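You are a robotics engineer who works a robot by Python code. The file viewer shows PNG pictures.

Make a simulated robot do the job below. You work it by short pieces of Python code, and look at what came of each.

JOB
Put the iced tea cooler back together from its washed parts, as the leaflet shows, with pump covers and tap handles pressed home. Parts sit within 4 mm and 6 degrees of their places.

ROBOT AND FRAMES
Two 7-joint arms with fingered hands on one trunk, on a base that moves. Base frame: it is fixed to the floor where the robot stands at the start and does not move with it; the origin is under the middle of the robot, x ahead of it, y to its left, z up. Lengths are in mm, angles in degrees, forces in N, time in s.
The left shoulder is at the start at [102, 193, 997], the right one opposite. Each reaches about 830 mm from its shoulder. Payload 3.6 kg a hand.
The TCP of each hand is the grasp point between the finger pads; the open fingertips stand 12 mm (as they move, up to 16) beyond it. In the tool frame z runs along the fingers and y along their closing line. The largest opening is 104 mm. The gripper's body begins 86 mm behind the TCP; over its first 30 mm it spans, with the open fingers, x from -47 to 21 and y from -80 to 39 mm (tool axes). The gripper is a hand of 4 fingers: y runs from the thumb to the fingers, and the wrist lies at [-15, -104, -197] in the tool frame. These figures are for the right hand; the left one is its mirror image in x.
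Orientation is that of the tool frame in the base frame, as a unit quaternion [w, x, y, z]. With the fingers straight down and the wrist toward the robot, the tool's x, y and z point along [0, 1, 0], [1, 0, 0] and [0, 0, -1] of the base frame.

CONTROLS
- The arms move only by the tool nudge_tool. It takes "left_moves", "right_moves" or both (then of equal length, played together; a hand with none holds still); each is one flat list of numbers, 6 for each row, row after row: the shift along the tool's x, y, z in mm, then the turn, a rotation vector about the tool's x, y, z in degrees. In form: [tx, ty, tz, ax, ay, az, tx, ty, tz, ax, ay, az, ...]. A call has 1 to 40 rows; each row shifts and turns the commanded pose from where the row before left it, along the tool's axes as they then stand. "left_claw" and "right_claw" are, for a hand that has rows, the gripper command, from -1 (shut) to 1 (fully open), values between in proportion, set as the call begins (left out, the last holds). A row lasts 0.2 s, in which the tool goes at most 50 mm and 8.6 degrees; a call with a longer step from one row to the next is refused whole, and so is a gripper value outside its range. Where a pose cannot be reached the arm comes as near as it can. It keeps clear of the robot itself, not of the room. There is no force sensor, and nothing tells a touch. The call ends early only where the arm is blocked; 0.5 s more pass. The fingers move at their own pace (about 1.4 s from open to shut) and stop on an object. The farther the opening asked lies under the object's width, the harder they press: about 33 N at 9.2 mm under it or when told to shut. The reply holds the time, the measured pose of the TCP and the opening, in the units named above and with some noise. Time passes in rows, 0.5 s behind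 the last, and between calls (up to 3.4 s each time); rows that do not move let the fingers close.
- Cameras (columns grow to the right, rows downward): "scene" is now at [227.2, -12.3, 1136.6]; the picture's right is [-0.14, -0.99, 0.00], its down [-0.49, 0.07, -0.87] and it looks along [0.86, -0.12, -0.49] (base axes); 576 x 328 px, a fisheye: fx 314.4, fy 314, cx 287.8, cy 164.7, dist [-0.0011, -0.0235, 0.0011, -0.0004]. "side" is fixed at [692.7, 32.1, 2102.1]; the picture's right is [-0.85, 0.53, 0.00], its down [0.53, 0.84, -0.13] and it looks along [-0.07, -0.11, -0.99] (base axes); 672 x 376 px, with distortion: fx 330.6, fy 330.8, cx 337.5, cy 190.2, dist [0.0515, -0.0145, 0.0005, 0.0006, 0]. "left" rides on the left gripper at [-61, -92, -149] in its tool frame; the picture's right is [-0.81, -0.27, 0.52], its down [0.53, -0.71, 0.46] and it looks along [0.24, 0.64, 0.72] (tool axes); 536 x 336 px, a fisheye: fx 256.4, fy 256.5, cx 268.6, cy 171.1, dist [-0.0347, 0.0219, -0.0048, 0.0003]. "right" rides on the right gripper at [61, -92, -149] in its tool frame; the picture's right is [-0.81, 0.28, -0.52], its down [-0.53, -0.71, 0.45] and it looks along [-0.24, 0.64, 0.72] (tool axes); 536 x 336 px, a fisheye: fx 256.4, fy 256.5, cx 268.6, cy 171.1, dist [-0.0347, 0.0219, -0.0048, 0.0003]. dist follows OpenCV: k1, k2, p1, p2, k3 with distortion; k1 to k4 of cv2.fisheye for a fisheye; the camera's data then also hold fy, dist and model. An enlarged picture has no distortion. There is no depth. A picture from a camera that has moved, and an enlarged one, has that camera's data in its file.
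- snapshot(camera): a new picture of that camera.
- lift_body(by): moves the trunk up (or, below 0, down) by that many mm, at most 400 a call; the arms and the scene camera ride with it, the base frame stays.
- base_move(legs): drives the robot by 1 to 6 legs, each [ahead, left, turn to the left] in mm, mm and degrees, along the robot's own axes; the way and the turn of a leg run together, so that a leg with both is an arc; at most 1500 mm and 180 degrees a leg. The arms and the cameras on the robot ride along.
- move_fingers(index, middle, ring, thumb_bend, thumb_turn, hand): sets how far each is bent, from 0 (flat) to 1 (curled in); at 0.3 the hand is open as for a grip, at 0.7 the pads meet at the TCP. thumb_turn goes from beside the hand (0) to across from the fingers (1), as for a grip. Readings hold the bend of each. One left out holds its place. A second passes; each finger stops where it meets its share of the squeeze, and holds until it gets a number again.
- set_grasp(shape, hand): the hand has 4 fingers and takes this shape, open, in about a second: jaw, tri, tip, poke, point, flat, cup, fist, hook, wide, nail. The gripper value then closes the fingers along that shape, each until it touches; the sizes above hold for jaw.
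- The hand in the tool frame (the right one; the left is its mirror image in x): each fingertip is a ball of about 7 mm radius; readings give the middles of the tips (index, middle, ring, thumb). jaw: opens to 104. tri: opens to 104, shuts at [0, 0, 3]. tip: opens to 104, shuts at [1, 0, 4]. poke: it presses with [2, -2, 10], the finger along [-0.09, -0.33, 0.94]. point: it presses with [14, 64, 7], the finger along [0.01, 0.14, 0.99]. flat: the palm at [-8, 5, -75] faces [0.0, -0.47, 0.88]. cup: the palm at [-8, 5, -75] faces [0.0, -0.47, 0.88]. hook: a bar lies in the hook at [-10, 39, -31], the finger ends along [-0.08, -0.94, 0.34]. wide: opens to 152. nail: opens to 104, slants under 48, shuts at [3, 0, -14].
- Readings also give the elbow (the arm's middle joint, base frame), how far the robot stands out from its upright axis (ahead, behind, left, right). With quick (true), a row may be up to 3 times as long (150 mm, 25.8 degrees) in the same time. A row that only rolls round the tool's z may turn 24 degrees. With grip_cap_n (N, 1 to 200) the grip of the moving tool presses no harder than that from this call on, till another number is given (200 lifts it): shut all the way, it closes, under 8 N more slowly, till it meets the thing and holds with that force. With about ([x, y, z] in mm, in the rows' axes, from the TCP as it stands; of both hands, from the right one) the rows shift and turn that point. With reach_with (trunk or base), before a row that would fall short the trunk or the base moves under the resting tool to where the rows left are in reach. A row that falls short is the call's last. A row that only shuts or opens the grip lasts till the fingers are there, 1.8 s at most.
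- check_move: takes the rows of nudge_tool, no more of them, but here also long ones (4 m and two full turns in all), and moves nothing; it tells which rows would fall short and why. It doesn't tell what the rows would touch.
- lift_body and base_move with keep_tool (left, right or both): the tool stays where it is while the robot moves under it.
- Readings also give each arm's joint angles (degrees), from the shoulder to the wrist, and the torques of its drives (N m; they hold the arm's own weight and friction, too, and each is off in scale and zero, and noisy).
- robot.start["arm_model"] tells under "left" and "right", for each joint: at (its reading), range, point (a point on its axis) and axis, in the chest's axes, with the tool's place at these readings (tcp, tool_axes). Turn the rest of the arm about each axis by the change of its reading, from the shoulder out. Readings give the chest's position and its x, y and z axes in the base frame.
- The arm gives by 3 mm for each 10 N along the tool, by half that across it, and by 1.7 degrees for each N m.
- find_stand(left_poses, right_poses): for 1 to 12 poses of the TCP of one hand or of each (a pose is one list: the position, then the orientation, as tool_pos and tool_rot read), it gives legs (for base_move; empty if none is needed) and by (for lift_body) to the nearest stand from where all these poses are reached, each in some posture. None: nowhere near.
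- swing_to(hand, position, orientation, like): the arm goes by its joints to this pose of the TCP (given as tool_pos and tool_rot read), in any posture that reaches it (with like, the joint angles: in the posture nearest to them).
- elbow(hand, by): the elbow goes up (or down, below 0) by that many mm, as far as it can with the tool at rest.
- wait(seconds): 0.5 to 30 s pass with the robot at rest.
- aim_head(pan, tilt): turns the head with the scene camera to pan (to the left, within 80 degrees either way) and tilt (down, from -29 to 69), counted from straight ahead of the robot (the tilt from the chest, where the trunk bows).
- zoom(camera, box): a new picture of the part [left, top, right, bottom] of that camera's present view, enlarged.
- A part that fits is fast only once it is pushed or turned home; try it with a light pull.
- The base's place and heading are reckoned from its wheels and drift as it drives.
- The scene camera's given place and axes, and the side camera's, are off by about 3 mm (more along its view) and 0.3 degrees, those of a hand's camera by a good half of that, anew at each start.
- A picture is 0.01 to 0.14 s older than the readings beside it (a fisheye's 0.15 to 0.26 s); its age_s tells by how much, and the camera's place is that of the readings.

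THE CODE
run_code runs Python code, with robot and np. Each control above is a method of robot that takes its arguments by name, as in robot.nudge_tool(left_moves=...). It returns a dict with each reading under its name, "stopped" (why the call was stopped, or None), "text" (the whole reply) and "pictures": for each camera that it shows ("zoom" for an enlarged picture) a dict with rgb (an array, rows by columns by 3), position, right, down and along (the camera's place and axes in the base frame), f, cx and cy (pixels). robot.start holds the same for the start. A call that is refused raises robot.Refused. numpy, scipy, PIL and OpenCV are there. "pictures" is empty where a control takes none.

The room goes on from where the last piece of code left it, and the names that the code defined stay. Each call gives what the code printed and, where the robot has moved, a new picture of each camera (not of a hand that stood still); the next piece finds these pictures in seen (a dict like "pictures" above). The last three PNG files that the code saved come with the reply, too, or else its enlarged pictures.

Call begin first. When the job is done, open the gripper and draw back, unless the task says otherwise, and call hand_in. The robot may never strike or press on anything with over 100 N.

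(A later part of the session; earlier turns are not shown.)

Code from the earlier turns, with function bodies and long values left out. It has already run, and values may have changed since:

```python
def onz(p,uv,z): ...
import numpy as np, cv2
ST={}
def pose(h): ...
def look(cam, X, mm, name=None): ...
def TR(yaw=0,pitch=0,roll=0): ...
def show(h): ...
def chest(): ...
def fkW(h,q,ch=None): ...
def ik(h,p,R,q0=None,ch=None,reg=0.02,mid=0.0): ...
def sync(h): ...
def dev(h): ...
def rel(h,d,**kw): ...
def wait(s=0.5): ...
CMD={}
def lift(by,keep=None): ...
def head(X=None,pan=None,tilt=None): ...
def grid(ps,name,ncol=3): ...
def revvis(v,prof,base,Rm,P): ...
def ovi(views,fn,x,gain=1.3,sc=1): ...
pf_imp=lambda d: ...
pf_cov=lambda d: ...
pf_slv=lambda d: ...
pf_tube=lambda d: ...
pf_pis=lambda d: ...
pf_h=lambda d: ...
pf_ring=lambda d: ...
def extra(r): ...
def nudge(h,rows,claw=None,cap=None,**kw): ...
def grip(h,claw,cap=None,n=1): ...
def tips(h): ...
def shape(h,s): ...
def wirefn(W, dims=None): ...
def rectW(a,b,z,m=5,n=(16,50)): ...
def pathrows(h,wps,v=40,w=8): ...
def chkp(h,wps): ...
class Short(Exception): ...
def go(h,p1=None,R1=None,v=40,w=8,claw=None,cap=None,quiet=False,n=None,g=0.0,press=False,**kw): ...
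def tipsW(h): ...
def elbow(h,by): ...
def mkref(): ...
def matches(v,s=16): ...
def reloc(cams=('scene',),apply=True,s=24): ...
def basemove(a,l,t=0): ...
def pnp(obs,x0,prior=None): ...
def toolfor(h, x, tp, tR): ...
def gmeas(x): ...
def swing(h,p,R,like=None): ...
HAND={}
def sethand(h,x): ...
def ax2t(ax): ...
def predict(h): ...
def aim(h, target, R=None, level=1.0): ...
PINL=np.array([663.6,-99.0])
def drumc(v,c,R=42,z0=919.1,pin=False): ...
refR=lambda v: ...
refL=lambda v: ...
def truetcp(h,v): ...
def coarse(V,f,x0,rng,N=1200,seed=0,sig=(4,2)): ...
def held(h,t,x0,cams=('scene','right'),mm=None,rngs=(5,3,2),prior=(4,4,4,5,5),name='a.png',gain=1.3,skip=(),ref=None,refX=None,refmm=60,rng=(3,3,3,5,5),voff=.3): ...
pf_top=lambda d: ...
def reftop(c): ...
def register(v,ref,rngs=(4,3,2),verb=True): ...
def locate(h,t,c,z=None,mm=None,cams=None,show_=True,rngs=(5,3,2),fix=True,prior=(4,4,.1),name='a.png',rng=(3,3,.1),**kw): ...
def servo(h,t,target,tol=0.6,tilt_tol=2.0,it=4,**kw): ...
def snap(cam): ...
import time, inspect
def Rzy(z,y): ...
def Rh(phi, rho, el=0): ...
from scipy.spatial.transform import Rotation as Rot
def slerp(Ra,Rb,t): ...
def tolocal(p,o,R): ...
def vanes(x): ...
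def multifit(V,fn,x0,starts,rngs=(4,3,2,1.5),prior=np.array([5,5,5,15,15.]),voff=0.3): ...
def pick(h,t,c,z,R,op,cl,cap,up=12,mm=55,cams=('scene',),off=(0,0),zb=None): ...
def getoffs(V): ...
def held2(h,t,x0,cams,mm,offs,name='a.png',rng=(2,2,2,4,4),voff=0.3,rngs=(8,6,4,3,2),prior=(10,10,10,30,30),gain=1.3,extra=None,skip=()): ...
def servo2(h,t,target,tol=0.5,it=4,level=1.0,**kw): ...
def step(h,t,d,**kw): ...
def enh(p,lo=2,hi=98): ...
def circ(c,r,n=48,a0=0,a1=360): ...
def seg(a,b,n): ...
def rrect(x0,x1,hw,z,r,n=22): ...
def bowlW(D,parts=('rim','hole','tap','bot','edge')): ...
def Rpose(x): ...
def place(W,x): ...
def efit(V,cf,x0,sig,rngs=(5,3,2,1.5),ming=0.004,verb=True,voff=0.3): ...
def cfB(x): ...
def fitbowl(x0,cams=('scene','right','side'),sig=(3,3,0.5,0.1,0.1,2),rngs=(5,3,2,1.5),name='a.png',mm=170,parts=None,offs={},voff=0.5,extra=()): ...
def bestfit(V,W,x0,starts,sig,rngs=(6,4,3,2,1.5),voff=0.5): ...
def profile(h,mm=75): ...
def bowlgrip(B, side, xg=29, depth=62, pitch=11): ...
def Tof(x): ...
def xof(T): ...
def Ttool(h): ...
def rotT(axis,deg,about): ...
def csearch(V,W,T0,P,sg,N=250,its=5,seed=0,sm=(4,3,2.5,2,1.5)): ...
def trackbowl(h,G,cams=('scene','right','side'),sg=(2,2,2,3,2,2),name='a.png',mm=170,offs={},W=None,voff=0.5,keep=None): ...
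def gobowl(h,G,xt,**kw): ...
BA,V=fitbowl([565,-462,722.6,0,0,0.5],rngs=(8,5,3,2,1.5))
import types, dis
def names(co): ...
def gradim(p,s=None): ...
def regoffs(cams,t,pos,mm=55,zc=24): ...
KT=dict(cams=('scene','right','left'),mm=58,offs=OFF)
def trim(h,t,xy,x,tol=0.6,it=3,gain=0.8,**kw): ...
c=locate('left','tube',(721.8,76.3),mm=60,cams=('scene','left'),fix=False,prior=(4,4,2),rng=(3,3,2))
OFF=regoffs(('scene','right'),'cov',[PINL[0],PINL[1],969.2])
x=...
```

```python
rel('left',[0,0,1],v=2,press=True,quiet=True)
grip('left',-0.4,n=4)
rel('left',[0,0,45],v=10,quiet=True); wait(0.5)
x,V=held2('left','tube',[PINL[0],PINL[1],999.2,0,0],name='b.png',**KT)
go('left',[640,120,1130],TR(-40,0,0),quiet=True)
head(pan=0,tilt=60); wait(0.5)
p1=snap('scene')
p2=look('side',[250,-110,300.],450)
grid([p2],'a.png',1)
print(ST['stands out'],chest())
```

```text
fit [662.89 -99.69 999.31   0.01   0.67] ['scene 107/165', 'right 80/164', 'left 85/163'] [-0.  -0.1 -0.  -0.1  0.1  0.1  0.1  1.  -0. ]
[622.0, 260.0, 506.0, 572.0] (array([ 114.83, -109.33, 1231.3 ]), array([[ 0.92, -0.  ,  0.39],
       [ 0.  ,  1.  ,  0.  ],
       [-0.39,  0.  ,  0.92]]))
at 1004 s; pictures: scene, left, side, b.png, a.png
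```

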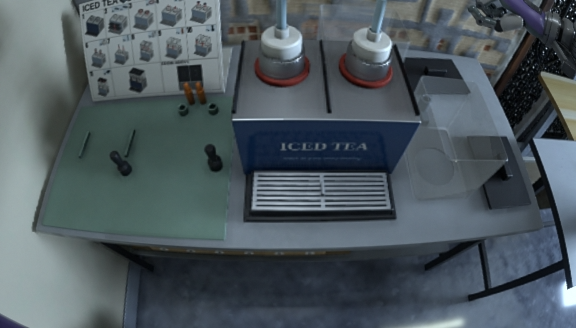

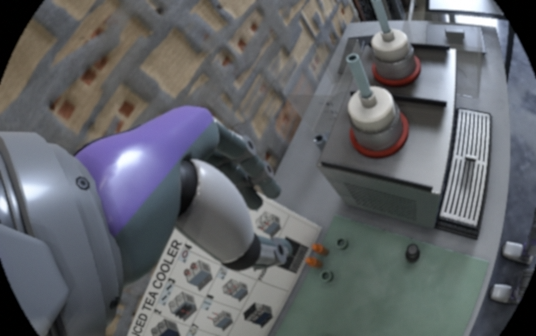

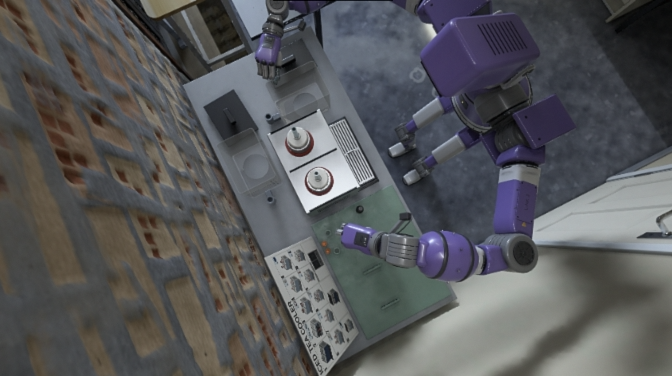

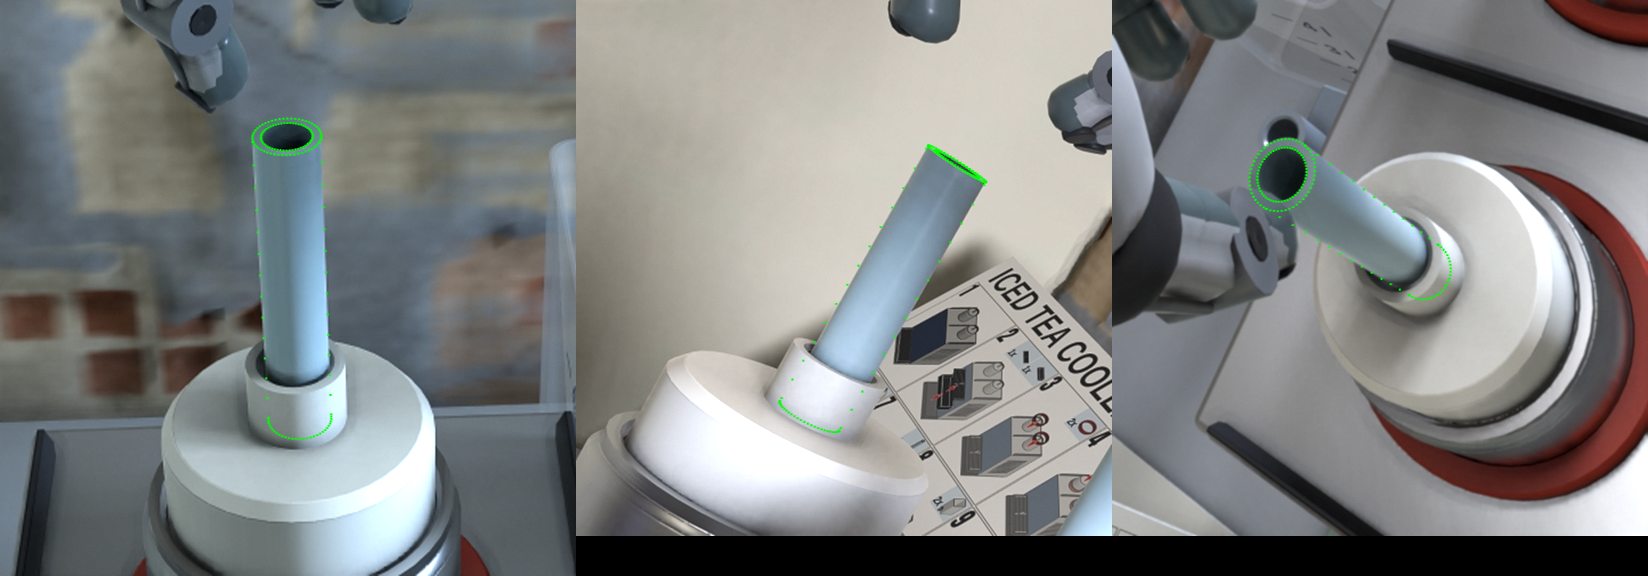

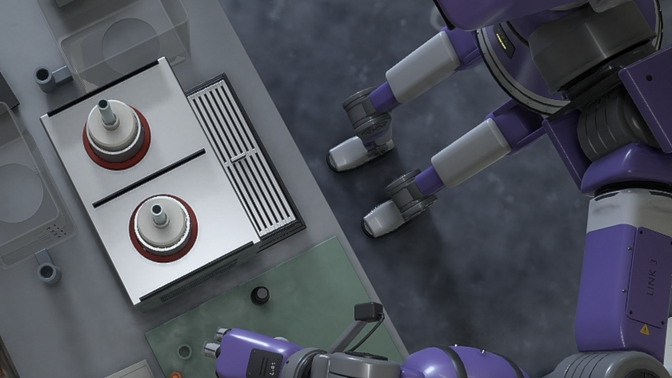

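```python
for nm,uv,zs in (('hip ring',(483,60),(750,850,950)),('knee',(345,108),(350,450)),('toe',(326,162),(30,)),('hip R',(432,20),(700,800))):
    print(nm,[onz(p2,uv,z).round() for z in zs])
def chestat(bx,by,top):
    # top: 0 -> z 1082, 1 -> 1231, 2 -> highest
    c=[np.array([147,0,1082.]),np.array([115,0,1231.]),np.array([96,0,1305.])][top].copy(); a=[34,23,17][top]
    c[0]+=bx-78; c[1]=by
    return c,Rot.from_euler('y',a,degrees=True).as_matrix()
def seq(h,poses,ch,q):
    for p,R in poses:
        q,e,f=ik(h,np.array(p,float),R,q,ch=ch); pts=fkW(h,q,ch)[2]
        print('  ',np.round(p),q.round(),'err',round(e,1),round(f,1),'elb',pts[3].round(),'wr',pts[5].round())
    return q
q0=np.array([92,58,-88,78,61,-79,108.])
A_poses=[((593,-535,837),TR(-90,16,0)),((593,-535,1060),TR(-90,16,0)),((600,-560,1222),TR(-90,16,0)),((690,-420,1222),TR(0,16,0)),((636,-25,1222),TR(90,16,0)),((636,-25,1033),TR(90,16,0))]
for b in ((150,-160),(180,-200)):
    print('A',b); seq('right',A_poses,chestat(*b,2),q0)
B_poses=[((870,-399,837),TR(-90,16,0)),((870,-399,1060),TR(-90,16,0)),((860,-399,1225),TR(-90,16,0)),((753,-259,1225),TR(0,16,0)),((753,-259,1033),TR(0,16,0))]
for b,top in (((200,-220),0),((200,-220),1),((220,-220),1),((220,-220),2)):
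    print('B',b,top); seq('right',B_poses,chestat(*b,top),q0)
```

```text
hip ring [array([  17., -148.,  750.]), array([  67., -130.,  850.]), array([ 116., -112.,  950.])]
knee [array([ 158., -262.,  350.]), array([ 188., -241.,  450.])]
toe [array([ 176., -218.,   30.])]
hip R [array([  40., -267.,  700.]), array([  86., -241.,  800.])]
A (150, -160)
   [ 593 -535  837] [ 77.  57. -93.  85.  56. -74. 130.] err 0.0 0.0 elb [ 354. -599. 1201.] wr [ 578. -489. 1055.]
   [ 593 -535 1060] [  98.   69.  -82.  104.   69. -102.  124.] err 0.0 0.0 elb [ 327. -632. 1280.] wr [ 578. -489. 1278.]
   [ 600 -560 1222] [ 132.   66.  -97.   94.   82. -114.  113.] err 0.0 0.0 elb [ 329. -625. 1362.] wr [ 585. -514. 1440.]
   [ 690 -420 1222] [124.  50. -89.  84.  88. -87.  34.] err 0.0 0.0 elb [ 401. -572. 1364.] wr [ 644. -435. 1440.]
   [ 636  -25 1222] [117.  -5. -77.  54. 102. -87. -28.] err 0.0 0.0 elb [ 489. -298. 1362.] wr [ 651.  -71. 1440.]
   [ 636  -25 1033] [ 99.  -2. -87.  62.  92. -71. -29.] err 0.0 0.0 elb [ 496. -315. 1260.] wr [ 651.  -71. 1251.]
A (180, -200)
   [ 593 -535  837] [ 76.  58. -94.  96.  53. -78. 139.] err 0.0 0.0 elb [ 379. -642. 1199.] wr [ 578. -489. 1055.]
   [ 593 -535 1060] [  96.   69.  -81.  115.   71. -105.  133.] err 0.0 0.0 elb [ 355. -673. 1278.] wr [ 578. -489. 1278.]
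   [ 600 -560 1222] [ 140.   66. -105.  105.   89. -114.  123.] err 0.0 0.0 elb [ 348. -667. 1374.] wr [ 585. -514. 1440.]
   [ 690 -420 1222] [129.  50. -96.  94.  91. -85.  44.] err 0.0 0.0 elb [ 424. -613. 1381.] wr [ 644. -435. 1440.]
   [ 636  -25 1222] [120.  -9. -80.  55. 105. -84. -23.] err 0.0 0.0 elb [ 512. -315. 1371.] wr [ 651.  -71. 1440.]
   [ 636  -25 1033] [102.  -6. -92.  63.  94. -67. -22.] err 0.0 0.0 elb [ 523. -330. 1271.] wr [ 651.  -71. 1251.]
B (200, -220) 0
   [ 870 -399  837] [ 120.   17.  -83.   47.   64. -102.  118.] err 0.0 0.0 elb [ 592. -474. 1051.] wr [ 855. -353. 1055.]
   [ 870 -399 1060] [ 143.   -0.  -83.   11.   64. -112.   94.] err 2.4 1.0 elb [ 578. -382. 1178.] wr [ 849. -353. 1277.]
   [ 860 -399 1225] [ 160.   -0. -100.   11.   82. -114.   90.] err 29.5 12.0 elb [ 540. -383. 1251.] wr [ 775. -356. 1418.]
   [ 753 -259 1225] [ 163.    7.  -82.   43.   95. -109.   39.] err 0.0 0.0 elb [ 528. -420. 1270.] wr [ 707. -274. 1443.]
   [ 753 -259 1033] [145.  24. -87.  86.  90. -93.  62.] err 0.0 0.0 elb [ 562. -514. 1179.] wr [ 707. -274. 1251.]
B (200, -220) 1
   [ 870 -399  837] [ 97.   0. -86.  11.  62. -76. 107.] err 9.2 3.7 elb [ 555. -384. 1137.] wr [ 832. -356. 1057.]
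   [ 870 -399 1060] [118.  -0. -84.  11.  64. -99.  99.] err 0.9 0.4 elb [ 566. -382. 1252.] wr [ 853. -353. 1278.]
   [ 860 -399 1225] [ 133.   -0.  -81.   11.   62. -110.   94.] err 11.4 4.8 elb [ 547. -383. 1335.] wr [ 816. -355. 1437.]
   [ 753 -259 1225] [ 127.   17.  -70.   71.   78. -105.   52.] err 0.0 0.0 elb [ 550. -477. 1309.] wr [ 707. -274. 1443.]
   [ 753 -259 1033] [108.  24. -78.  88.  66. -90.  61.] err 0.0 0.0 elb [ 552. -513. 1204.] wr [ 707. -274. 1251.]
B (220, -220) 1
   [ 870 -399  837] [ 96.  -0. -87.  12.  62. -79. 107.] err 1.4 0.6 elb [ 575. -383. 1136.] wr [ 851. -353. 1056.]
   [ 870 -399 1060] [ 116.   13.  -83.   39.   67. -106.  112.] err 0.0 0.0 elb [ 586. -453. 1244.] wr [ 855. -353. 1278.]
   [ 860 -399 1225] [ 134.   -0.  -84.   11.   65. -113.   94.] err 4.2 1.8 elb [ 566. -382. 1337.] wr [ 834. -354. 1441.]
   [ 753 -259 1225] [ 128.   19.  -71.   78.   81. -106.   56.] err 0.0 0.0 elb [ 566. -490. 1311.] wr [ 707. -274. 1443.]
   [ 753 -259 1033] [109.  26. -79.  93.  68. -90.  65.] err 0.0 0.0 elb [ 568. -524. 1208.] wr [ 707. -274. 1251.]
B (220, -220) 2
   [ 870 -399  837] [ 83.   0. -86.  11.  59. -66. 110.] err 20.3 7.4 elb [ 544. -386. 1175.] wr [ 808. -361. 1061.]
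   [ 870 -399 1060] [104.   4. -84.  19.  63. -95. 105.] err 0.0 0.0 elb [ 570. -403. 1286.] wr [ 855. -353. 1278.]
   [ 860 -399 1225] [ 120.   -0.  -82.   11.   63. -107.   96.] err 2.1 0.9 elb [ 560. -382. 1374.] wr [ 840. -353. 1443.]
   [ 753 -259 1225] [114.  21. -74.  82.  76. -99.  58.] err 0.0 0.0 elb [ 554. -500. 1346.] wr [ 707. -274. 1443.]
   [ 753 -259 1033] [ 96.  25. -83.  88.  62. -82.  64.] err 0.0 0.0 elb [ 548. -516. 1248.] wr [ 707. -274. 1251.]
at 1004 s; pictures: none, as the robot has not moved
```

```python
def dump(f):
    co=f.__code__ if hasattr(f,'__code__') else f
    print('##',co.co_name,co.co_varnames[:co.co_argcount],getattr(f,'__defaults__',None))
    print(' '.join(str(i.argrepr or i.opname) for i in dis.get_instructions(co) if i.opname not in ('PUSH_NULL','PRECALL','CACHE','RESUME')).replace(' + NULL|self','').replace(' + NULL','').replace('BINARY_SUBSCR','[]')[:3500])
dump(reloc); dump(basemove); dump(pose); dump(chest)
```

```text
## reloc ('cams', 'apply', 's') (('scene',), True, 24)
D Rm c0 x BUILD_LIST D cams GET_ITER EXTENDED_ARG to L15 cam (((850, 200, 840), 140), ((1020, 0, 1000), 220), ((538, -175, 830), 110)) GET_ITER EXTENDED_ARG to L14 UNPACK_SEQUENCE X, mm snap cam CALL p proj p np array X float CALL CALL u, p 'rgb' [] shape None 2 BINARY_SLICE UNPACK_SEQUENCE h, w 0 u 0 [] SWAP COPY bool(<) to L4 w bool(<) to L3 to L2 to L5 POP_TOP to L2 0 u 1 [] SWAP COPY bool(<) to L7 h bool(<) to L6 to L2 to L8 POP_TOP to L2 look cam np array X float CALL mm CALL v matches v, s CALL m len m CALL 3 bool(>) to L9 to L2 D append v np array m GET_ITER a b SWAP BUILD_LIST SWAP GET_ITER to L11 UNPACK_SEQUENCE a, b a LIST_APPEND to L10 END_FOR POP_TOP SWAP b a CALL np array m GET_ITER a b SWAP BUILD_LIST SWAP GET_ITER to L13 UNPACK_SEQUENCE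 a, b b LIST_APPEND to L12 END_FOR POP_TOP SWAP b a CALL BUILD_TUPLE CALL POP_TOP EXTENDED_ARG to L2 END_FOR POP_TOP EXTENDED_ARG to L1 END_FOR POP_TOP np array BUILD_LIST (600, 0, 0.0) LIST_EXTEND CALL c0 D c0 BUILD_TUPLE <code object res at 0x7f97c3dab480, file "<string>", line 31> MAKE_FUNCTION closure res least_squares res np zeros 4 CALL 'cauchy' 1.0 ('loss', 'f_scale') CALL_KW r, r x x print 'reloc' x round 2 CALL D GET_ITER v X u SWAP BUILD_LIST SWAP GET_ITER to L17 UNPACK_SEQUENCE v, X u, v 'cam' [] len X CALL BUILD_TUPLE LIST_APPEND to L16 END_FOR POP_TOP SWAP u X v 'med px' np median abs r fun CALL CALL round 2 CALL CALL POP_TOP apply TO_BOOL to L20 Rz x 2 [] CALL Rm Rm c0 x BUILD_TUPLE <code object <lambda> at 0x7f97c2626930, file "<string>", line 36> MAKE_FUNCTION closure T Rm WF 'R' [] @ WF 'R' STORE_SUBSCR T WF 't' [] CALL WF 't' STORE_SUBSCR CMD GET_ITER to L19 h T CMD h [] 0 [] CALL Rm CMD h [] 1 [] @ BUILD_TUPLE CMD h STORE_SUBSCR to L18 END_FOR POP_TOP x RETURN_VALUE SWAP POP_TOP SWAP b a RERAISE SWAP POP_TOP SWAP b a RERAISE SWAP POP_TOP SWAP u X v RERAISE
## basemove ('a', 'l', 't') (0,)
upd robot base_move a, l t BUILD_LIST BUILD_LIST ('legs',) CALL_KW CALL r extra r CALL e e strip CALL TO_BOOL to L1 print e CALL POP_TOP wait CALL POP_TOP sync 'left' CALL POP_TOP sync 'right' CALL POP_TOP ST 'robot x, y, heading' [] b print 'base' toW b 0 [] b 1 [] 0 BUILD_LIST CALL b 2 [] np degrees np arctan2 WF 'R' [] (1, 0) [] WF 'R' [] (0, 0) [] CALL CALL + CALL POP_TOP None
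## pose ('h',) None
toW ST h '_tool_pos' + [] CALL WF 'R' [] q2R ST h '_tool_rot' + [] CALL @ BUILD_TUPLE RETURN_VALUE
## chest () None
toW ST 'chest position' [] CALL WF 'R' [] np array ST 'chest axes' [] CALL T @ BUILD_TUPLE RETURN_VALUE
at 1004 s; pictures: none, as the robot has not moved
```

```python
print(ST['trunk travel left (down, up)'])
lift(min(80,ST['trunk travel left (down, up)'][1]-5))
sync('left'); sync('right')
basemove(72,-50,0)
go('left',[560,260,1010],TR(-50,-40,0),quiet=True)
head(pan=15,tilt=32); wait(0.5)
print(reloc()); print(chest(), ST['trunk travel left (down, up)']); show('left'); show('right'); print(ST['stands out'])
```

```text
[-449.0, 87.0]
chest [  66.12 -109.73 1310.2 ] [-529.0, 7.0]
base [ 145.83 -158.46    0.  ] 0.17536013572722364
reloc [-0.86  0.05  0.01 -0.07] [('scene', 92), ('scene', 22)] med px 0.04
[-0.86  0.05  0.01 -0.07]
(array([ 136.05, -160.4 , 1310.1 ]), array([[ 0.99, -0.  ,  0.15],
       [ 0.  ,  1.  ,  0.  ],
       [-0.15,  0.  ,  0.99]])) [-529.0, 7.0]
left p [ 558.3  262.5 1011.9] ypr [-49.84 -39.96  -0.25] w 31.4 elb [ 185.  302. 1158.] q [8, 61, 2, 67, 141, -70, -95]
right p [ 736.3 -480.9 1154.8] ypr [ 50.01 -40.25   0.37] w 0.1 elb [ 346. -571. 1177.] q [57, 45, -14, 59, 110, -69, -66]
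[618.0, 260.0, 646.0, 559.0]
at 1013 s; pictures: scene, right, left, side, 3046_zoom.png, 3049_zoom.png
```

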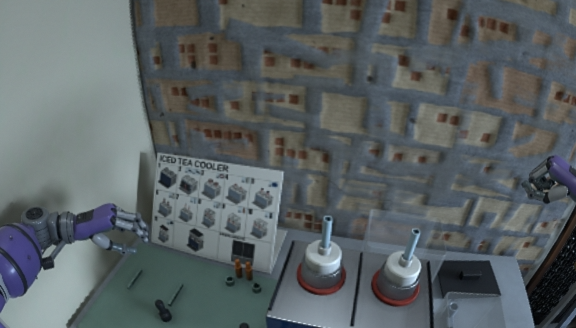

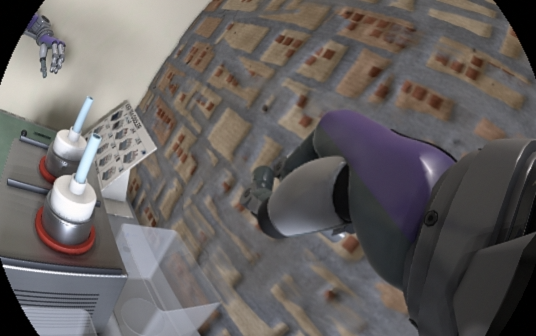

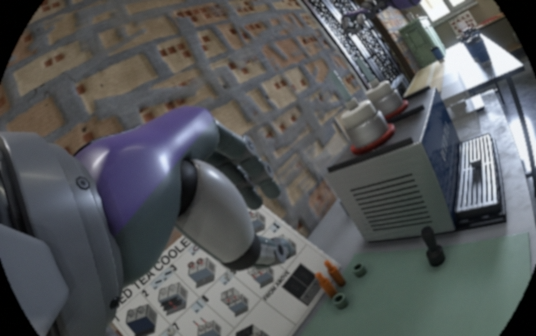

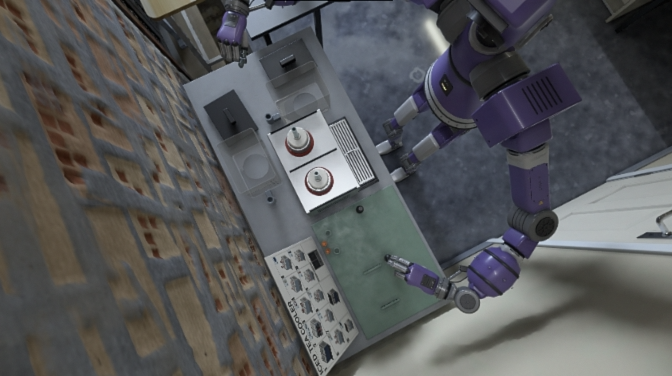

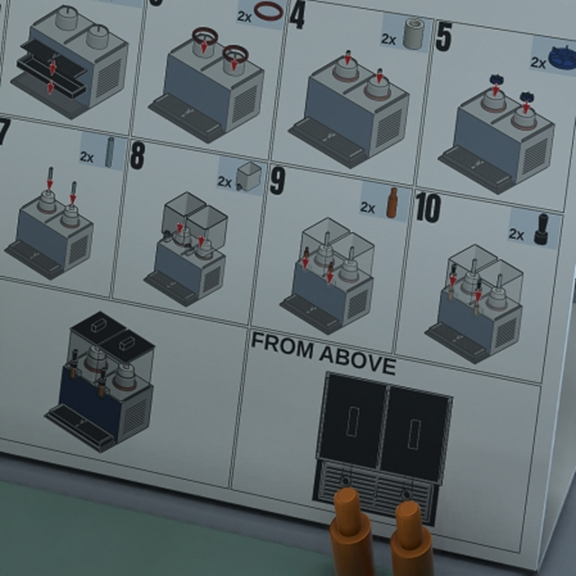

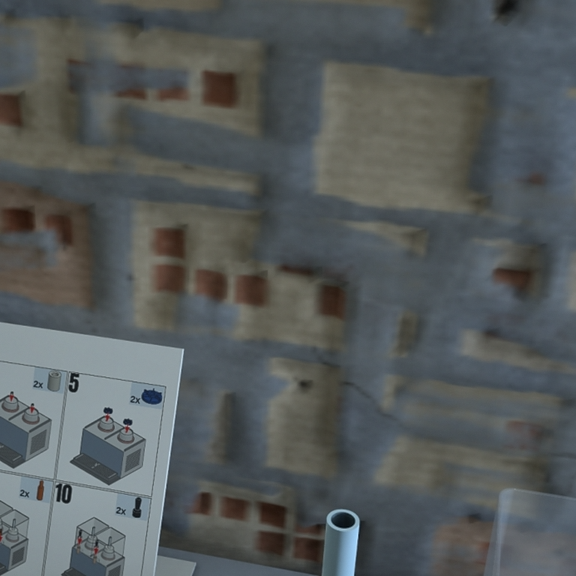

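```python
go('right',[600,-520,1080],TR(-10,5,0),quiet=True)
basemove(50,0,0)
head(pan=15,tilt=35); wait(0.5); reloc()
shape('right','jaw')
pg,Rg=bowlgrip(BA,-1,pitch=15)
Tt=np.eye(4); Tt[:3,:3]=bowlgrip(BA,-1,pitch=16.3)[1]; Tt[:3,3]=pg
Gn=np.linalg.inv(Tt)@Tof(BA)
def bpose(cx,cy,z,yaw):
    # pose from the centre of mass (26 mm ahead of the hole)
    return np.array([cx-26*np.cos(np.radians(yaw)),cy-26*np.sin(np.radians(yaw)),z,0,0,yaw])
def toolof(G,x):
    T=Tof(np.array(x,float))@np.linalg.inv(G); return T[:3,3],T[:3,:3]
pathA=[bpose(591,-468,760,0.5),bpose(591,-475,950,3),bpose(591,-490,1020,20),bpose(591,-490,1110,40),bpose(591,-400,1110,90),bpose(610,-250,1110,135),bpose(637.6,-99,1110,180.4),bpose(637.6,-99,919,180.4)]
wps=[(pg+[0,0,100],Rg),(pg,Rg)]+[toolof(Gn,x) for x in pathA]
print(chkp('right',wps))
seq('right',wps,chest(),np.array(ST['right_joint angles']))
```

```text
base [ 197.   -158.85    0.  ] -0.11463471500276334
reloc [-0.69 -0.43 -0.04  0.04] [('scene', 93), ('scene', 23)] med px 0.08
Traceback (most recent call last):
  File "code184", line 15, in <module>
    print(chkp('right',wps))
          ~~~~^^^^^^^^^^^^^
  File "code33", line 7, in chkp
    def chkp(h,wps): return robot.check_move(**{h+'_moves':flat(pathrows(h,wps,45,8.4))})['text'].split('\n')[0]
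                            ~~~~~~~~~~~~~~~~^^^^^^^^^^^^^^^^^^^^^^^^^^^^^^^^^^^^^^^^^^^^^
Refused: moves must be a list of 6 to 240 entries
at 1020 s; pictures: scene, right, left, side, 3061_zoom.png, 3064_zoom.png
```

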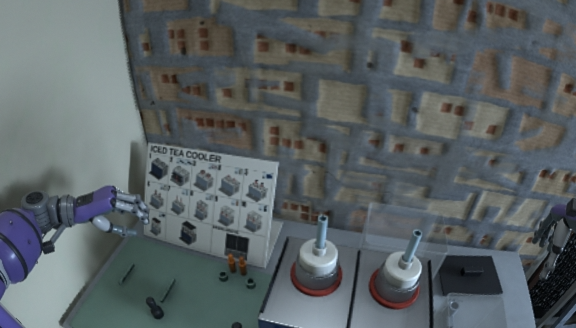

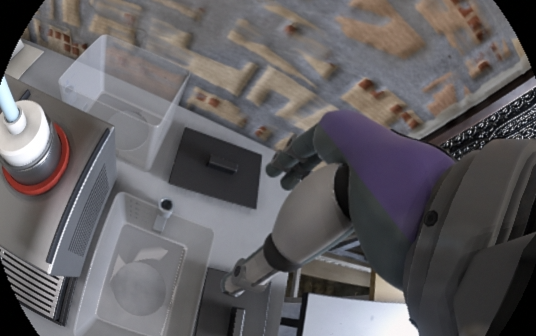

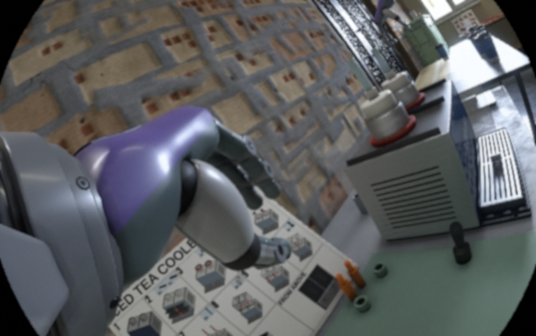

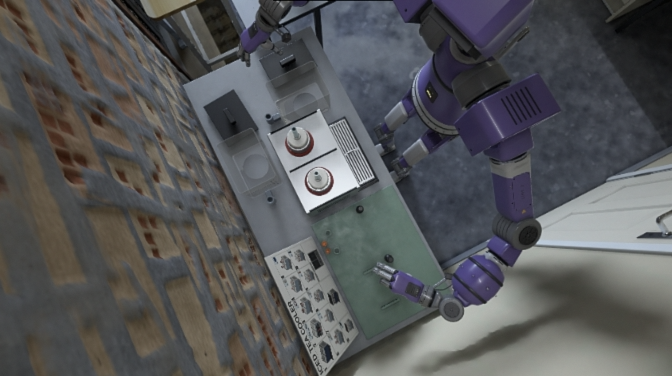

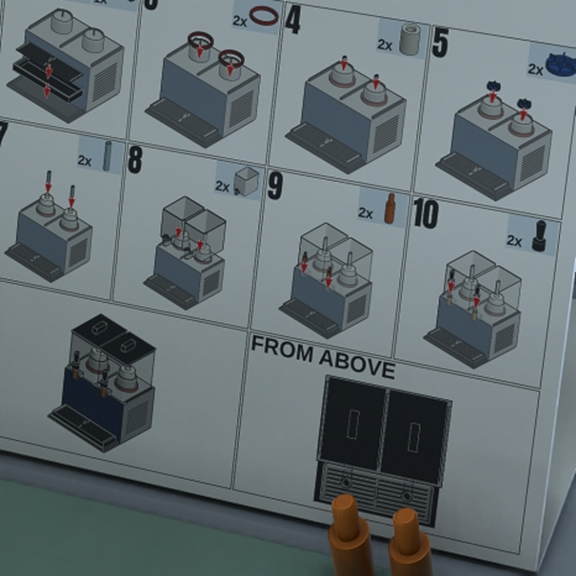

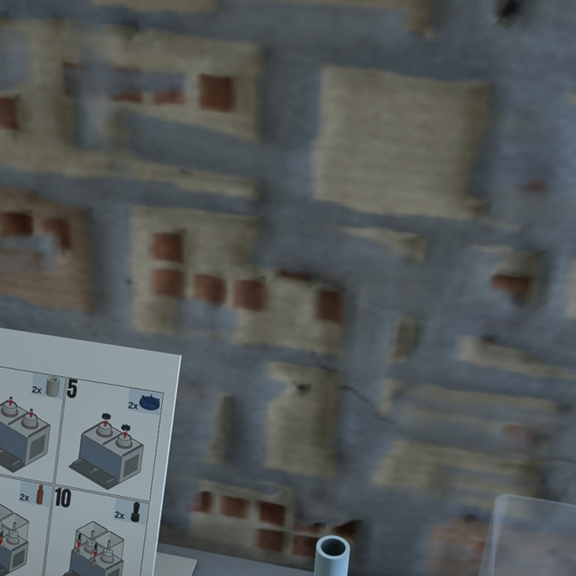

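```python
def chkl(h,wps):
    p,R=CMD[h]; rows=[]
    for p1,R1 in wps:
        p1=np.array(p1,float)
        rows+=list(R.T@(p1-p))+list(np.degrees(Rot.from_matrix(R.T@R1).as_rotvec())); p,R=p1,R1
    return robot.check_move(**{h+'_moves':[float(v) for v in rows]})['text'].split('\n')[0]
print(chkl('right',wps))
seq('right',wps,chest(),np.array(ST['right_joint angles']))
print(chest())
```

```text
every row is in reach
   [ 595. -533.  937.] [  32.   52.  -28.  102.   36. -107.  112.] err 0.0 0.0 elb [ 311. -590. 1131.] wr [ 579. -483. 1154.]
   [ 595. -533.  837.] [ 28.  46. -33.  89.  28. -93. 111.] err 0.0 0.0 elb [ 306. -566. 1101.] wr [ 579. -483. 1054.]
   [ 595. -540.  874.] [ 29.  49. -30.  93.  33. -96. 110.] err 0.0 0.0 elb [ 304. -581. 1115.] wr [ 579. -496. 1093.]
   [ 598. -547. 1064.] [  53.   64.  -36.  107.   55. -114.  112.] err 0.0 0.0 elb [ 328. -627. 1215.] wr [ 580. -503. 1283.]
   [ 619. -557. 1134.] [  67.   66.  -41.  103.   59. -114.   91.] err 0.0 0.0 elb [ 342. -629. 1249.] wr [ 589. -520. 1353.]
   [ 640. -544. 1224.] [  91.   63.  -54.   95.   66. -114.   70.] err 0.0 0.0 elb [ 368. -621. 1302.] wr [ 600. -519. 1443.]
   [ 664. -397. 1224.] [  91.   49.  -54.   98.   74. -106.   41.] err 0.0 0.0 elb [ 428. -574. 1297.] wr [ 619. -412. 1443.]
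   [ 659. -197. 1224.] [  94.   23.  -58.   89.   78. -100.   17.] err 0.0 0.0 elb [ 503. -452. 1301.] wr [ 638. -239. 1443.]
   [ 634.  -27. 1224.] [ 98.  -6. -60.  63.  84. -97. -23.] err 0.0 0.0 elb [ 513. -296. 1322.] wr [ 649.  -71. 1443.]
   [ 634.  -27. 1033.] [ 79.  -1. -71.  68.  73. -81. -26.] err 0.0 0.0 elb [ 502. -318. 1214.] wr [ 649.  -71. 1252.]
(array([ 185.42, -160.76, 1310.3 ]), array([[ 0.99, -0.  ,  0.15],
       [ 0.  ,  1.  ,  0.  ],
       [-0.15,  0.  ,  0.99]]))
at 1020 s; pictures: scene, side
```

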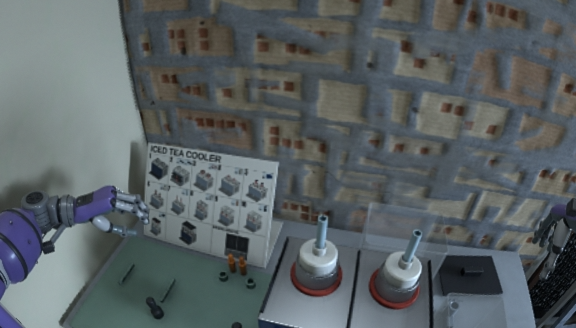

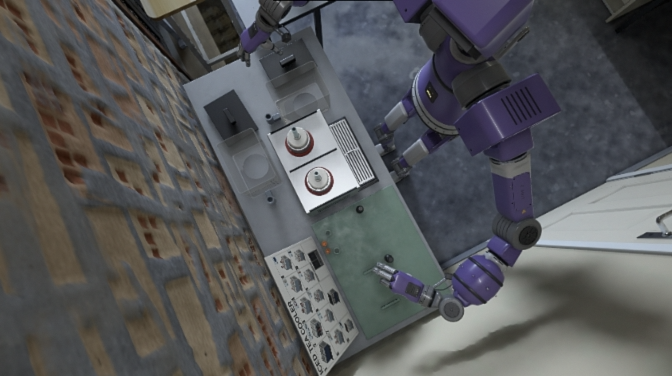

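```python
shape('left','fist')
go('left',[640,160,1025],TR(-50,-40,0))
go('right',pg+[0,0,100],Rg,claw=-0.3,g=0.5)
head(np.array([600,-490,830.])); wait(0.5)
BA,V=fitbowl(BA,cams=('scene','right'),rngs=(8,5,3,2,1.5))
print(ST['head pan, tilt'])
```

```text
left p [ 639.   159.9 1024.5] ypr [-49.88 -39.96  -0.25] w 0.1 elb [ 237.  297. 1142.] q [8, 59, -3, 88, 135, -51, -84]
   dev [-1.  -0.1 -0.5] [-0.09  0.17 -0.04]
right p [ 593.3 -532.3  935.9] ypr [-89.31  14.97   0.26] w 37.1 elb [ 309. -596. 1138.] q [33, 53, -30, 102, 37, -106, 113]
   dev [-1.4  0.6 -0.9] [-0.02 -0.25  0.11]
efit [ 564.78 -460.37  723.16   -0.12    0.04    0.32] [230, 212] / 342 [ 0.4 -0.3  0.1 -0.4  0.3  0. ]
[-49.1, 53.2]
at 1029 s; pictures: scene, right, left, side, a.png
```

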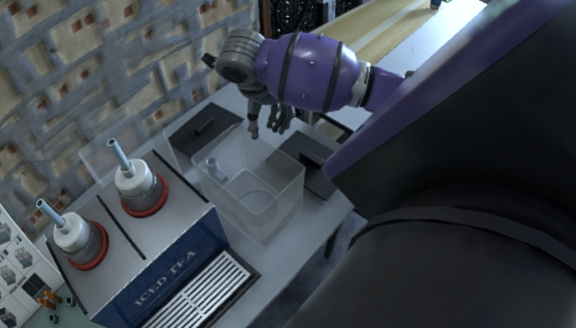

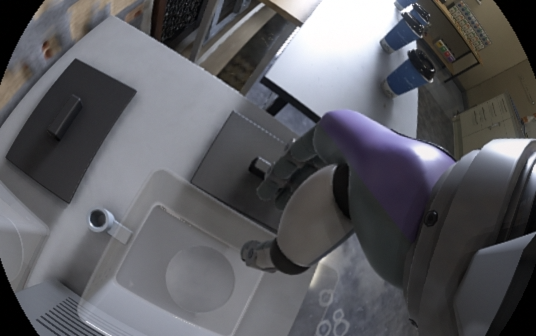

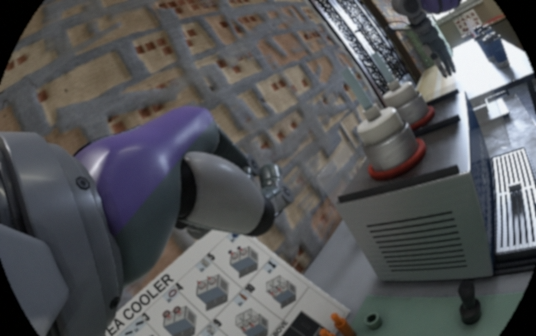

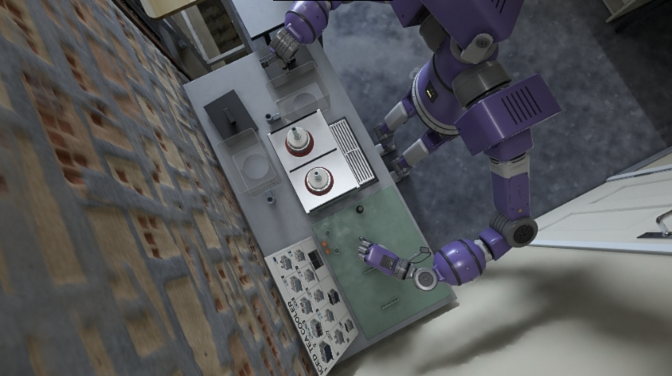

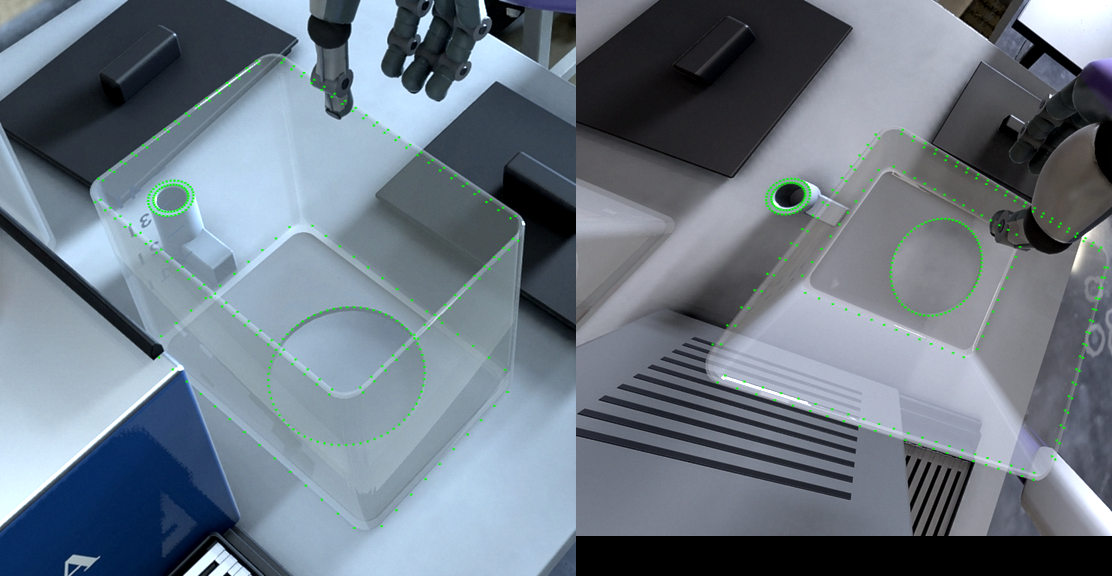

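```python
BA[2]=722.8; BA[3:5]=0
pg,_=bowlgrip(BA,-1)
Rg=TR(BA[5]-90+2,14,0)
go('right',pg+[0,0,25],Rg,v=12,g=0.5,quiet=True)
go('right',pg,Rg,v=6,press=True)
grip('right',-0.75,cap=17,n=4)
grip('right',-1,cap=17,n=6)
print(tips('right').round(1).tolist(), ST['right_gripper_width'])
Rg2=TR(BA[5]-90+2,16.3,0)
go('right',pg+[0,0,6],Rg2,v=2,w=1,press=True,quiet=True)
go('right',pg+[0,0,16],Rg2,v=3,press=True)
wait(1)
G=np.linalg.inv(Ttool('right'))@Tof(BA+[0,0,15.5,0,0,-1])
x,G,V=trackbowl('right',G,sg=(2,2,2,2,2,2.5))
```

```text
right p [ 594.9 -533.   835.9] ypr [-87.82  13.91   0.14] w 37.1 elb [ 307. -570. 1104.] q [28, 47, -35, 89, 28, -92, 112]
   dev [ 0.7 -0.3 -0.9] [-0.08 -0.14 -0.17]
[[5.6, 8.3, 4.3], [-11.7, 8.2, 3.4], [-27.1, 6.0, 1.1], [0.5, -4.8, 1.6]] 0.9
right p [ 593.4 -532.9  854.2] ypr [-87.46  16.22   0.24] w 1.3 elb [ 303. -577. 1114.] q [29, 49, -34, 92, 32, -93, 111]
   dev [-0.8 -0.2  1.4] [-0.07 -0.23  0.15]
(579, [239, 143, 197]) [ 569.9 -458.4  740.7   -0.2    0.2   -3.9]
 corner z [740.1 740.6 740.8 741.3] pred [ 564.8 -460.4  738.3    0.     0.    -0.7] w 1.4 | wall angle 16.5 side 0.2  TCP in bowl [ 29.  -73.  111.8] yaw in hand 6.0
at 1040 s; pictures: scene, right, side, a.png
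```

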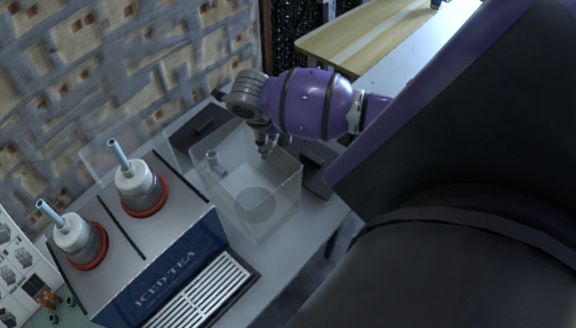

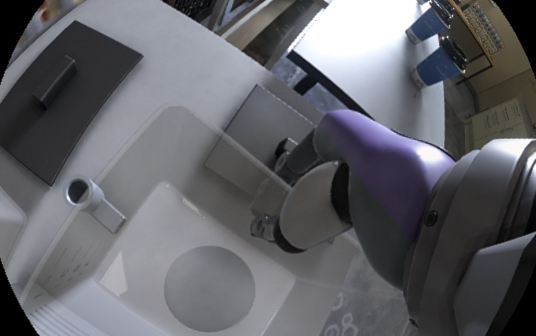

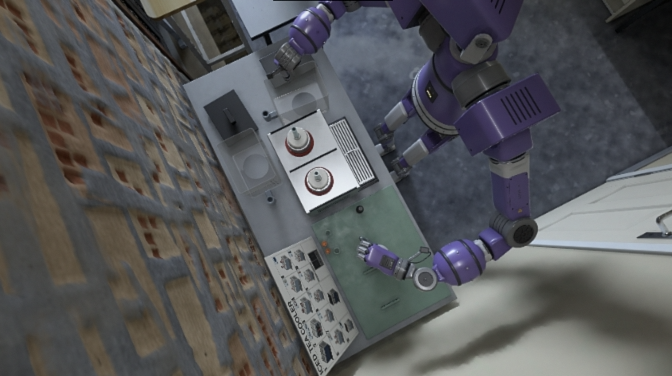

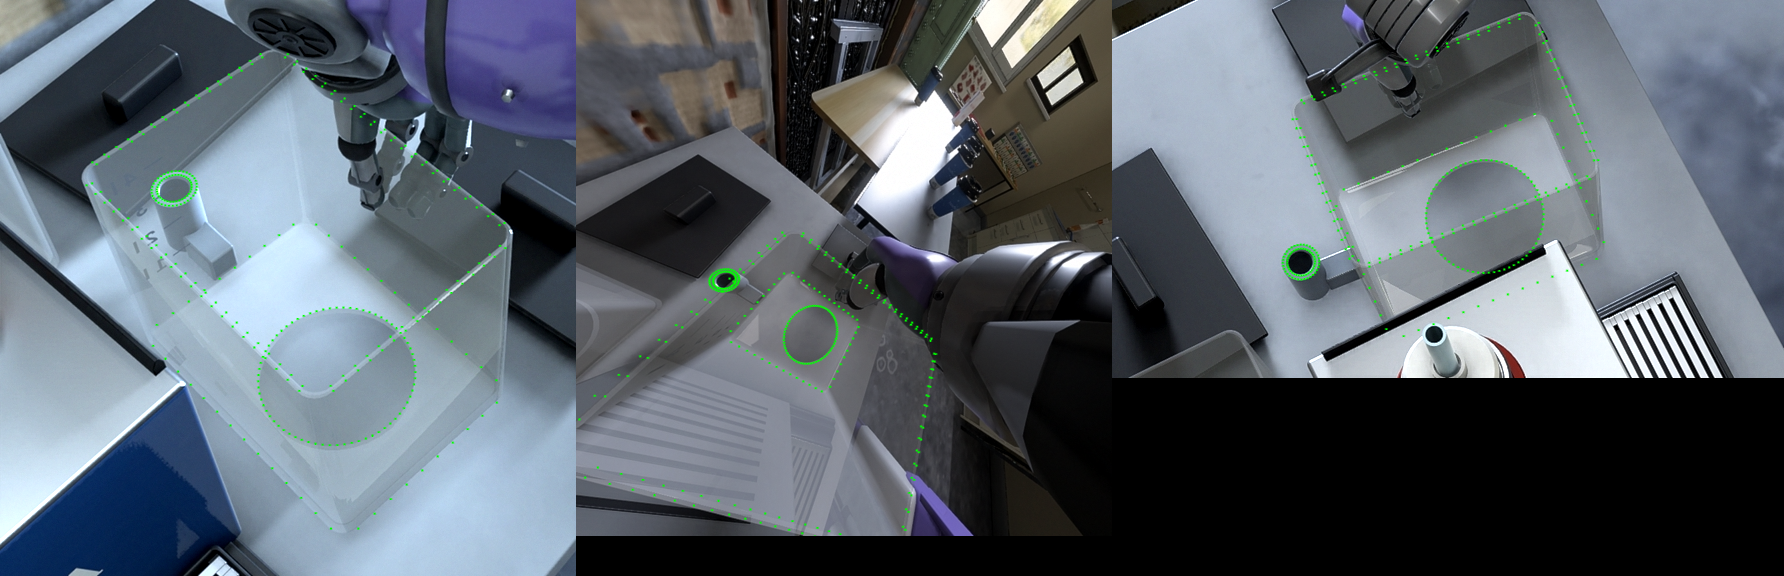

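```python
print(chkl('right',[toolof(G,x) for x in pathA]))
for xt in pathA[:4]:
    gobowl('right',G,xt,v=12,w=2.5,quiet=True)
    print(ST['right_gripper_width'],ST['right_joint angles'])
head(np.array([600,-480,1170.])); wait(1)
x,G,V=trackbowl('right',G,cams=('scene','right','left'),sg=(2,2,2,2,2,3))
```

```text
every row is in reach
1.4 [28.8, 52.3, -32.6, 94.6, 34.7, -92.2, 106.7]
1.4 [50.0, 65.2, -34.0, 108.2, 55.0, -111.5, 106.1]
1.4 [65.6, 67.0, -40.3, 103.6, 59.9, -110.7, 85.5]
0.7 [89.2, 64.0, -52.5, 95.4, 67.5, -111.9, 64.4]
(426, [201, 136, 89]) [ 569.3 -503.4 1108.5    0.8   -0.    41.5]
 corner z [1110.5 1108.4 1108.9 1106.9] pred [ 571.1 -506.7 1110.    -0.     0.    40. ] w 1.0 | wall angle 16.0 side -0.4  TCP in bowl [ 27.2 -76.2 113.8] yaw in hand 4.4
at 1052 s; pictures: scene, right, side, a.png
```

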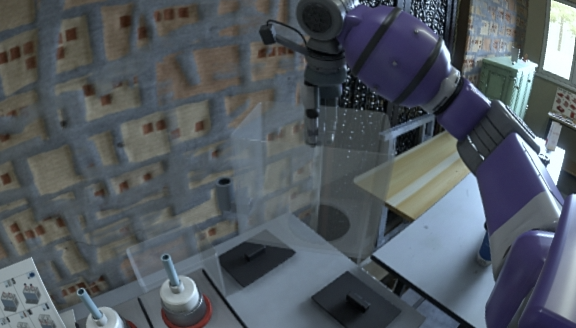

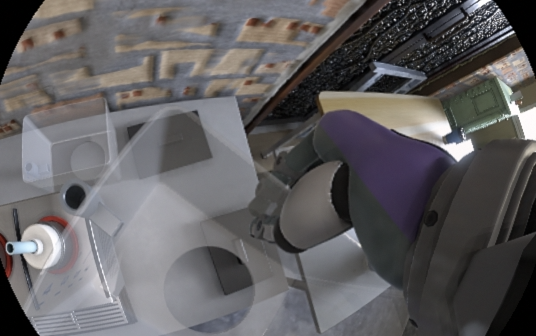

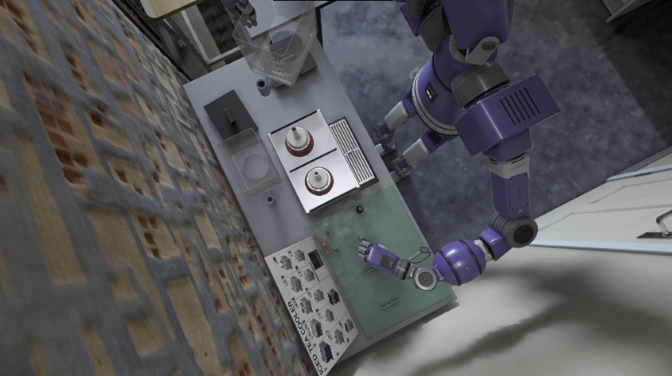

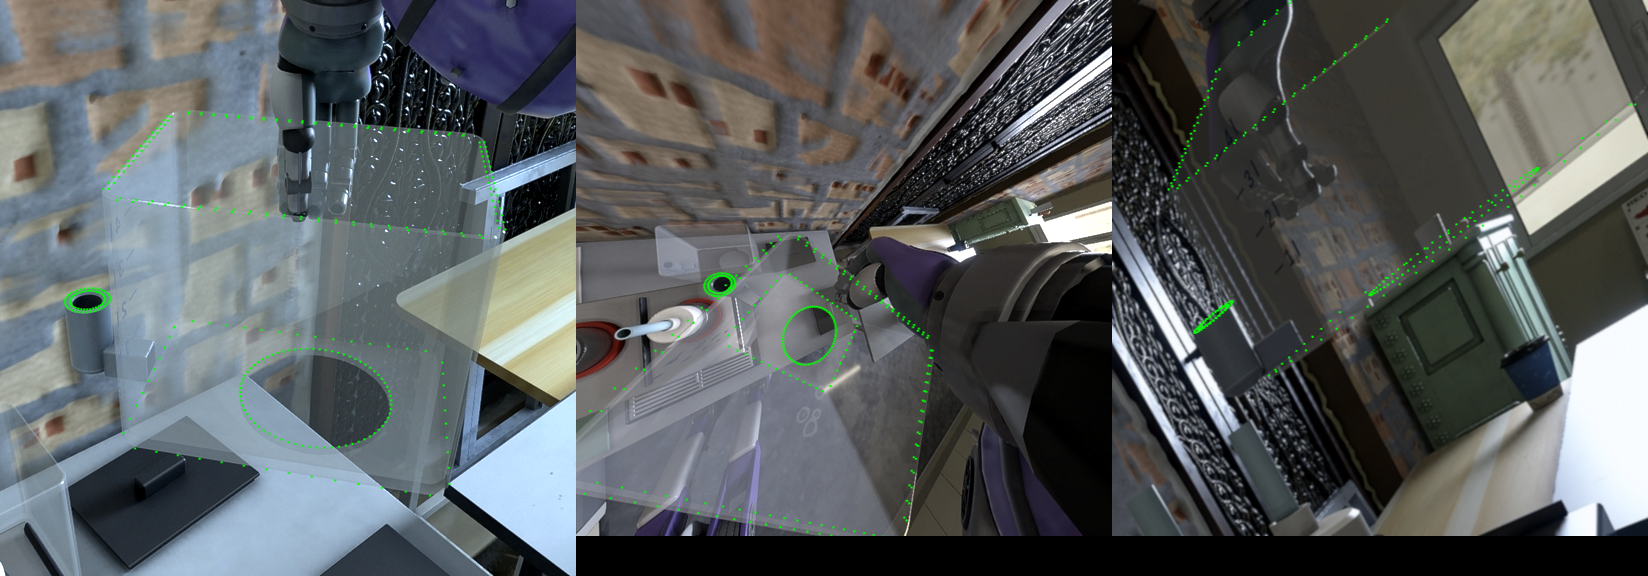

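```python
mids=[bpose(591,-445,1113,65),bpose(591,-400,1113,90),bpose(600,-325,1113,112),bpose(610,-250,1113,135),bpose(624,-175,1113,158),bpose(637.6,-99,1113,180.4)]
print(chkl('right',[toolof(G,x) for x in mids]))
for xt in mids:
    gobowl('right',G,xt,v=14,w=3,quiet=True)
    print(ST['right_gripper_width'],ST['right_joint angles'],dev('right')[0].round(1))
head(np.array([630,-99,1080.])); wait(1)
OFF=regoffs(('scene','left'),'cov',[PINL[0],PINL[1],969.2])
x,G,V=trackbowl('right',G,cams=('scene','right','left','side'),sg=(2,2,2,2,2,3),offs=OFF)
```

```text
every row is in reach
1.0 [92.2, 57.3, -54.7, 96.5, 70.8, -107.8, 50.4] [-1.9  2.2 -0.6]
1.0 [92.7, 49.6, -55.6, 96.8, 75.3, -103.7, 35.8] [1.9 0.6 1.8]
0.9 [93.6, 36.3, -56.7, 94.7, 77.2, -102.3, 26.0] [-2.1  0.1  1.7]
0.9 [95.2, 23.0, -59.0, 88.6, 80.0, -98.9, 12.0] [-1.2 -0.9  0.3]
0.3 [99.3, 9.8, -63.9, 77.6, 86.4, -94.5, -5.7] [-1.5  1.2  0.9]
0.0 [103.6, -4.7, -67.5, 61.4, 93.0, -92.8, -27.1] [-1.8  1.  -0.4]
fit [663.77 -99.44 969.14  -0.     0.  ] ['scene 183/389'] []
fit [663.69 -99.12 969.17   0.     0.  ] ['left 152/314'] []
{'scene': array([-0.09,  0.45, -0.04]), 'left': array([-0.02, -0.01, -0.01])}
(519, [187, 146, 66, 120]) [ 656.9  -94.4 1110.2    1.1   -0.2  176.8]
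 corner z [1108.5 1108.9 1111.5 1111.8] pred [ 663.6  -98.8 1113.     0.    -0.  -179.6] w 1.1 | wall angle 17.1 side -0.2  TCP in bowl [ 24.8 -72.7 115.2] yaw in hand 7.9
at 1069 s; pictures: scene, right, side, a.png
```

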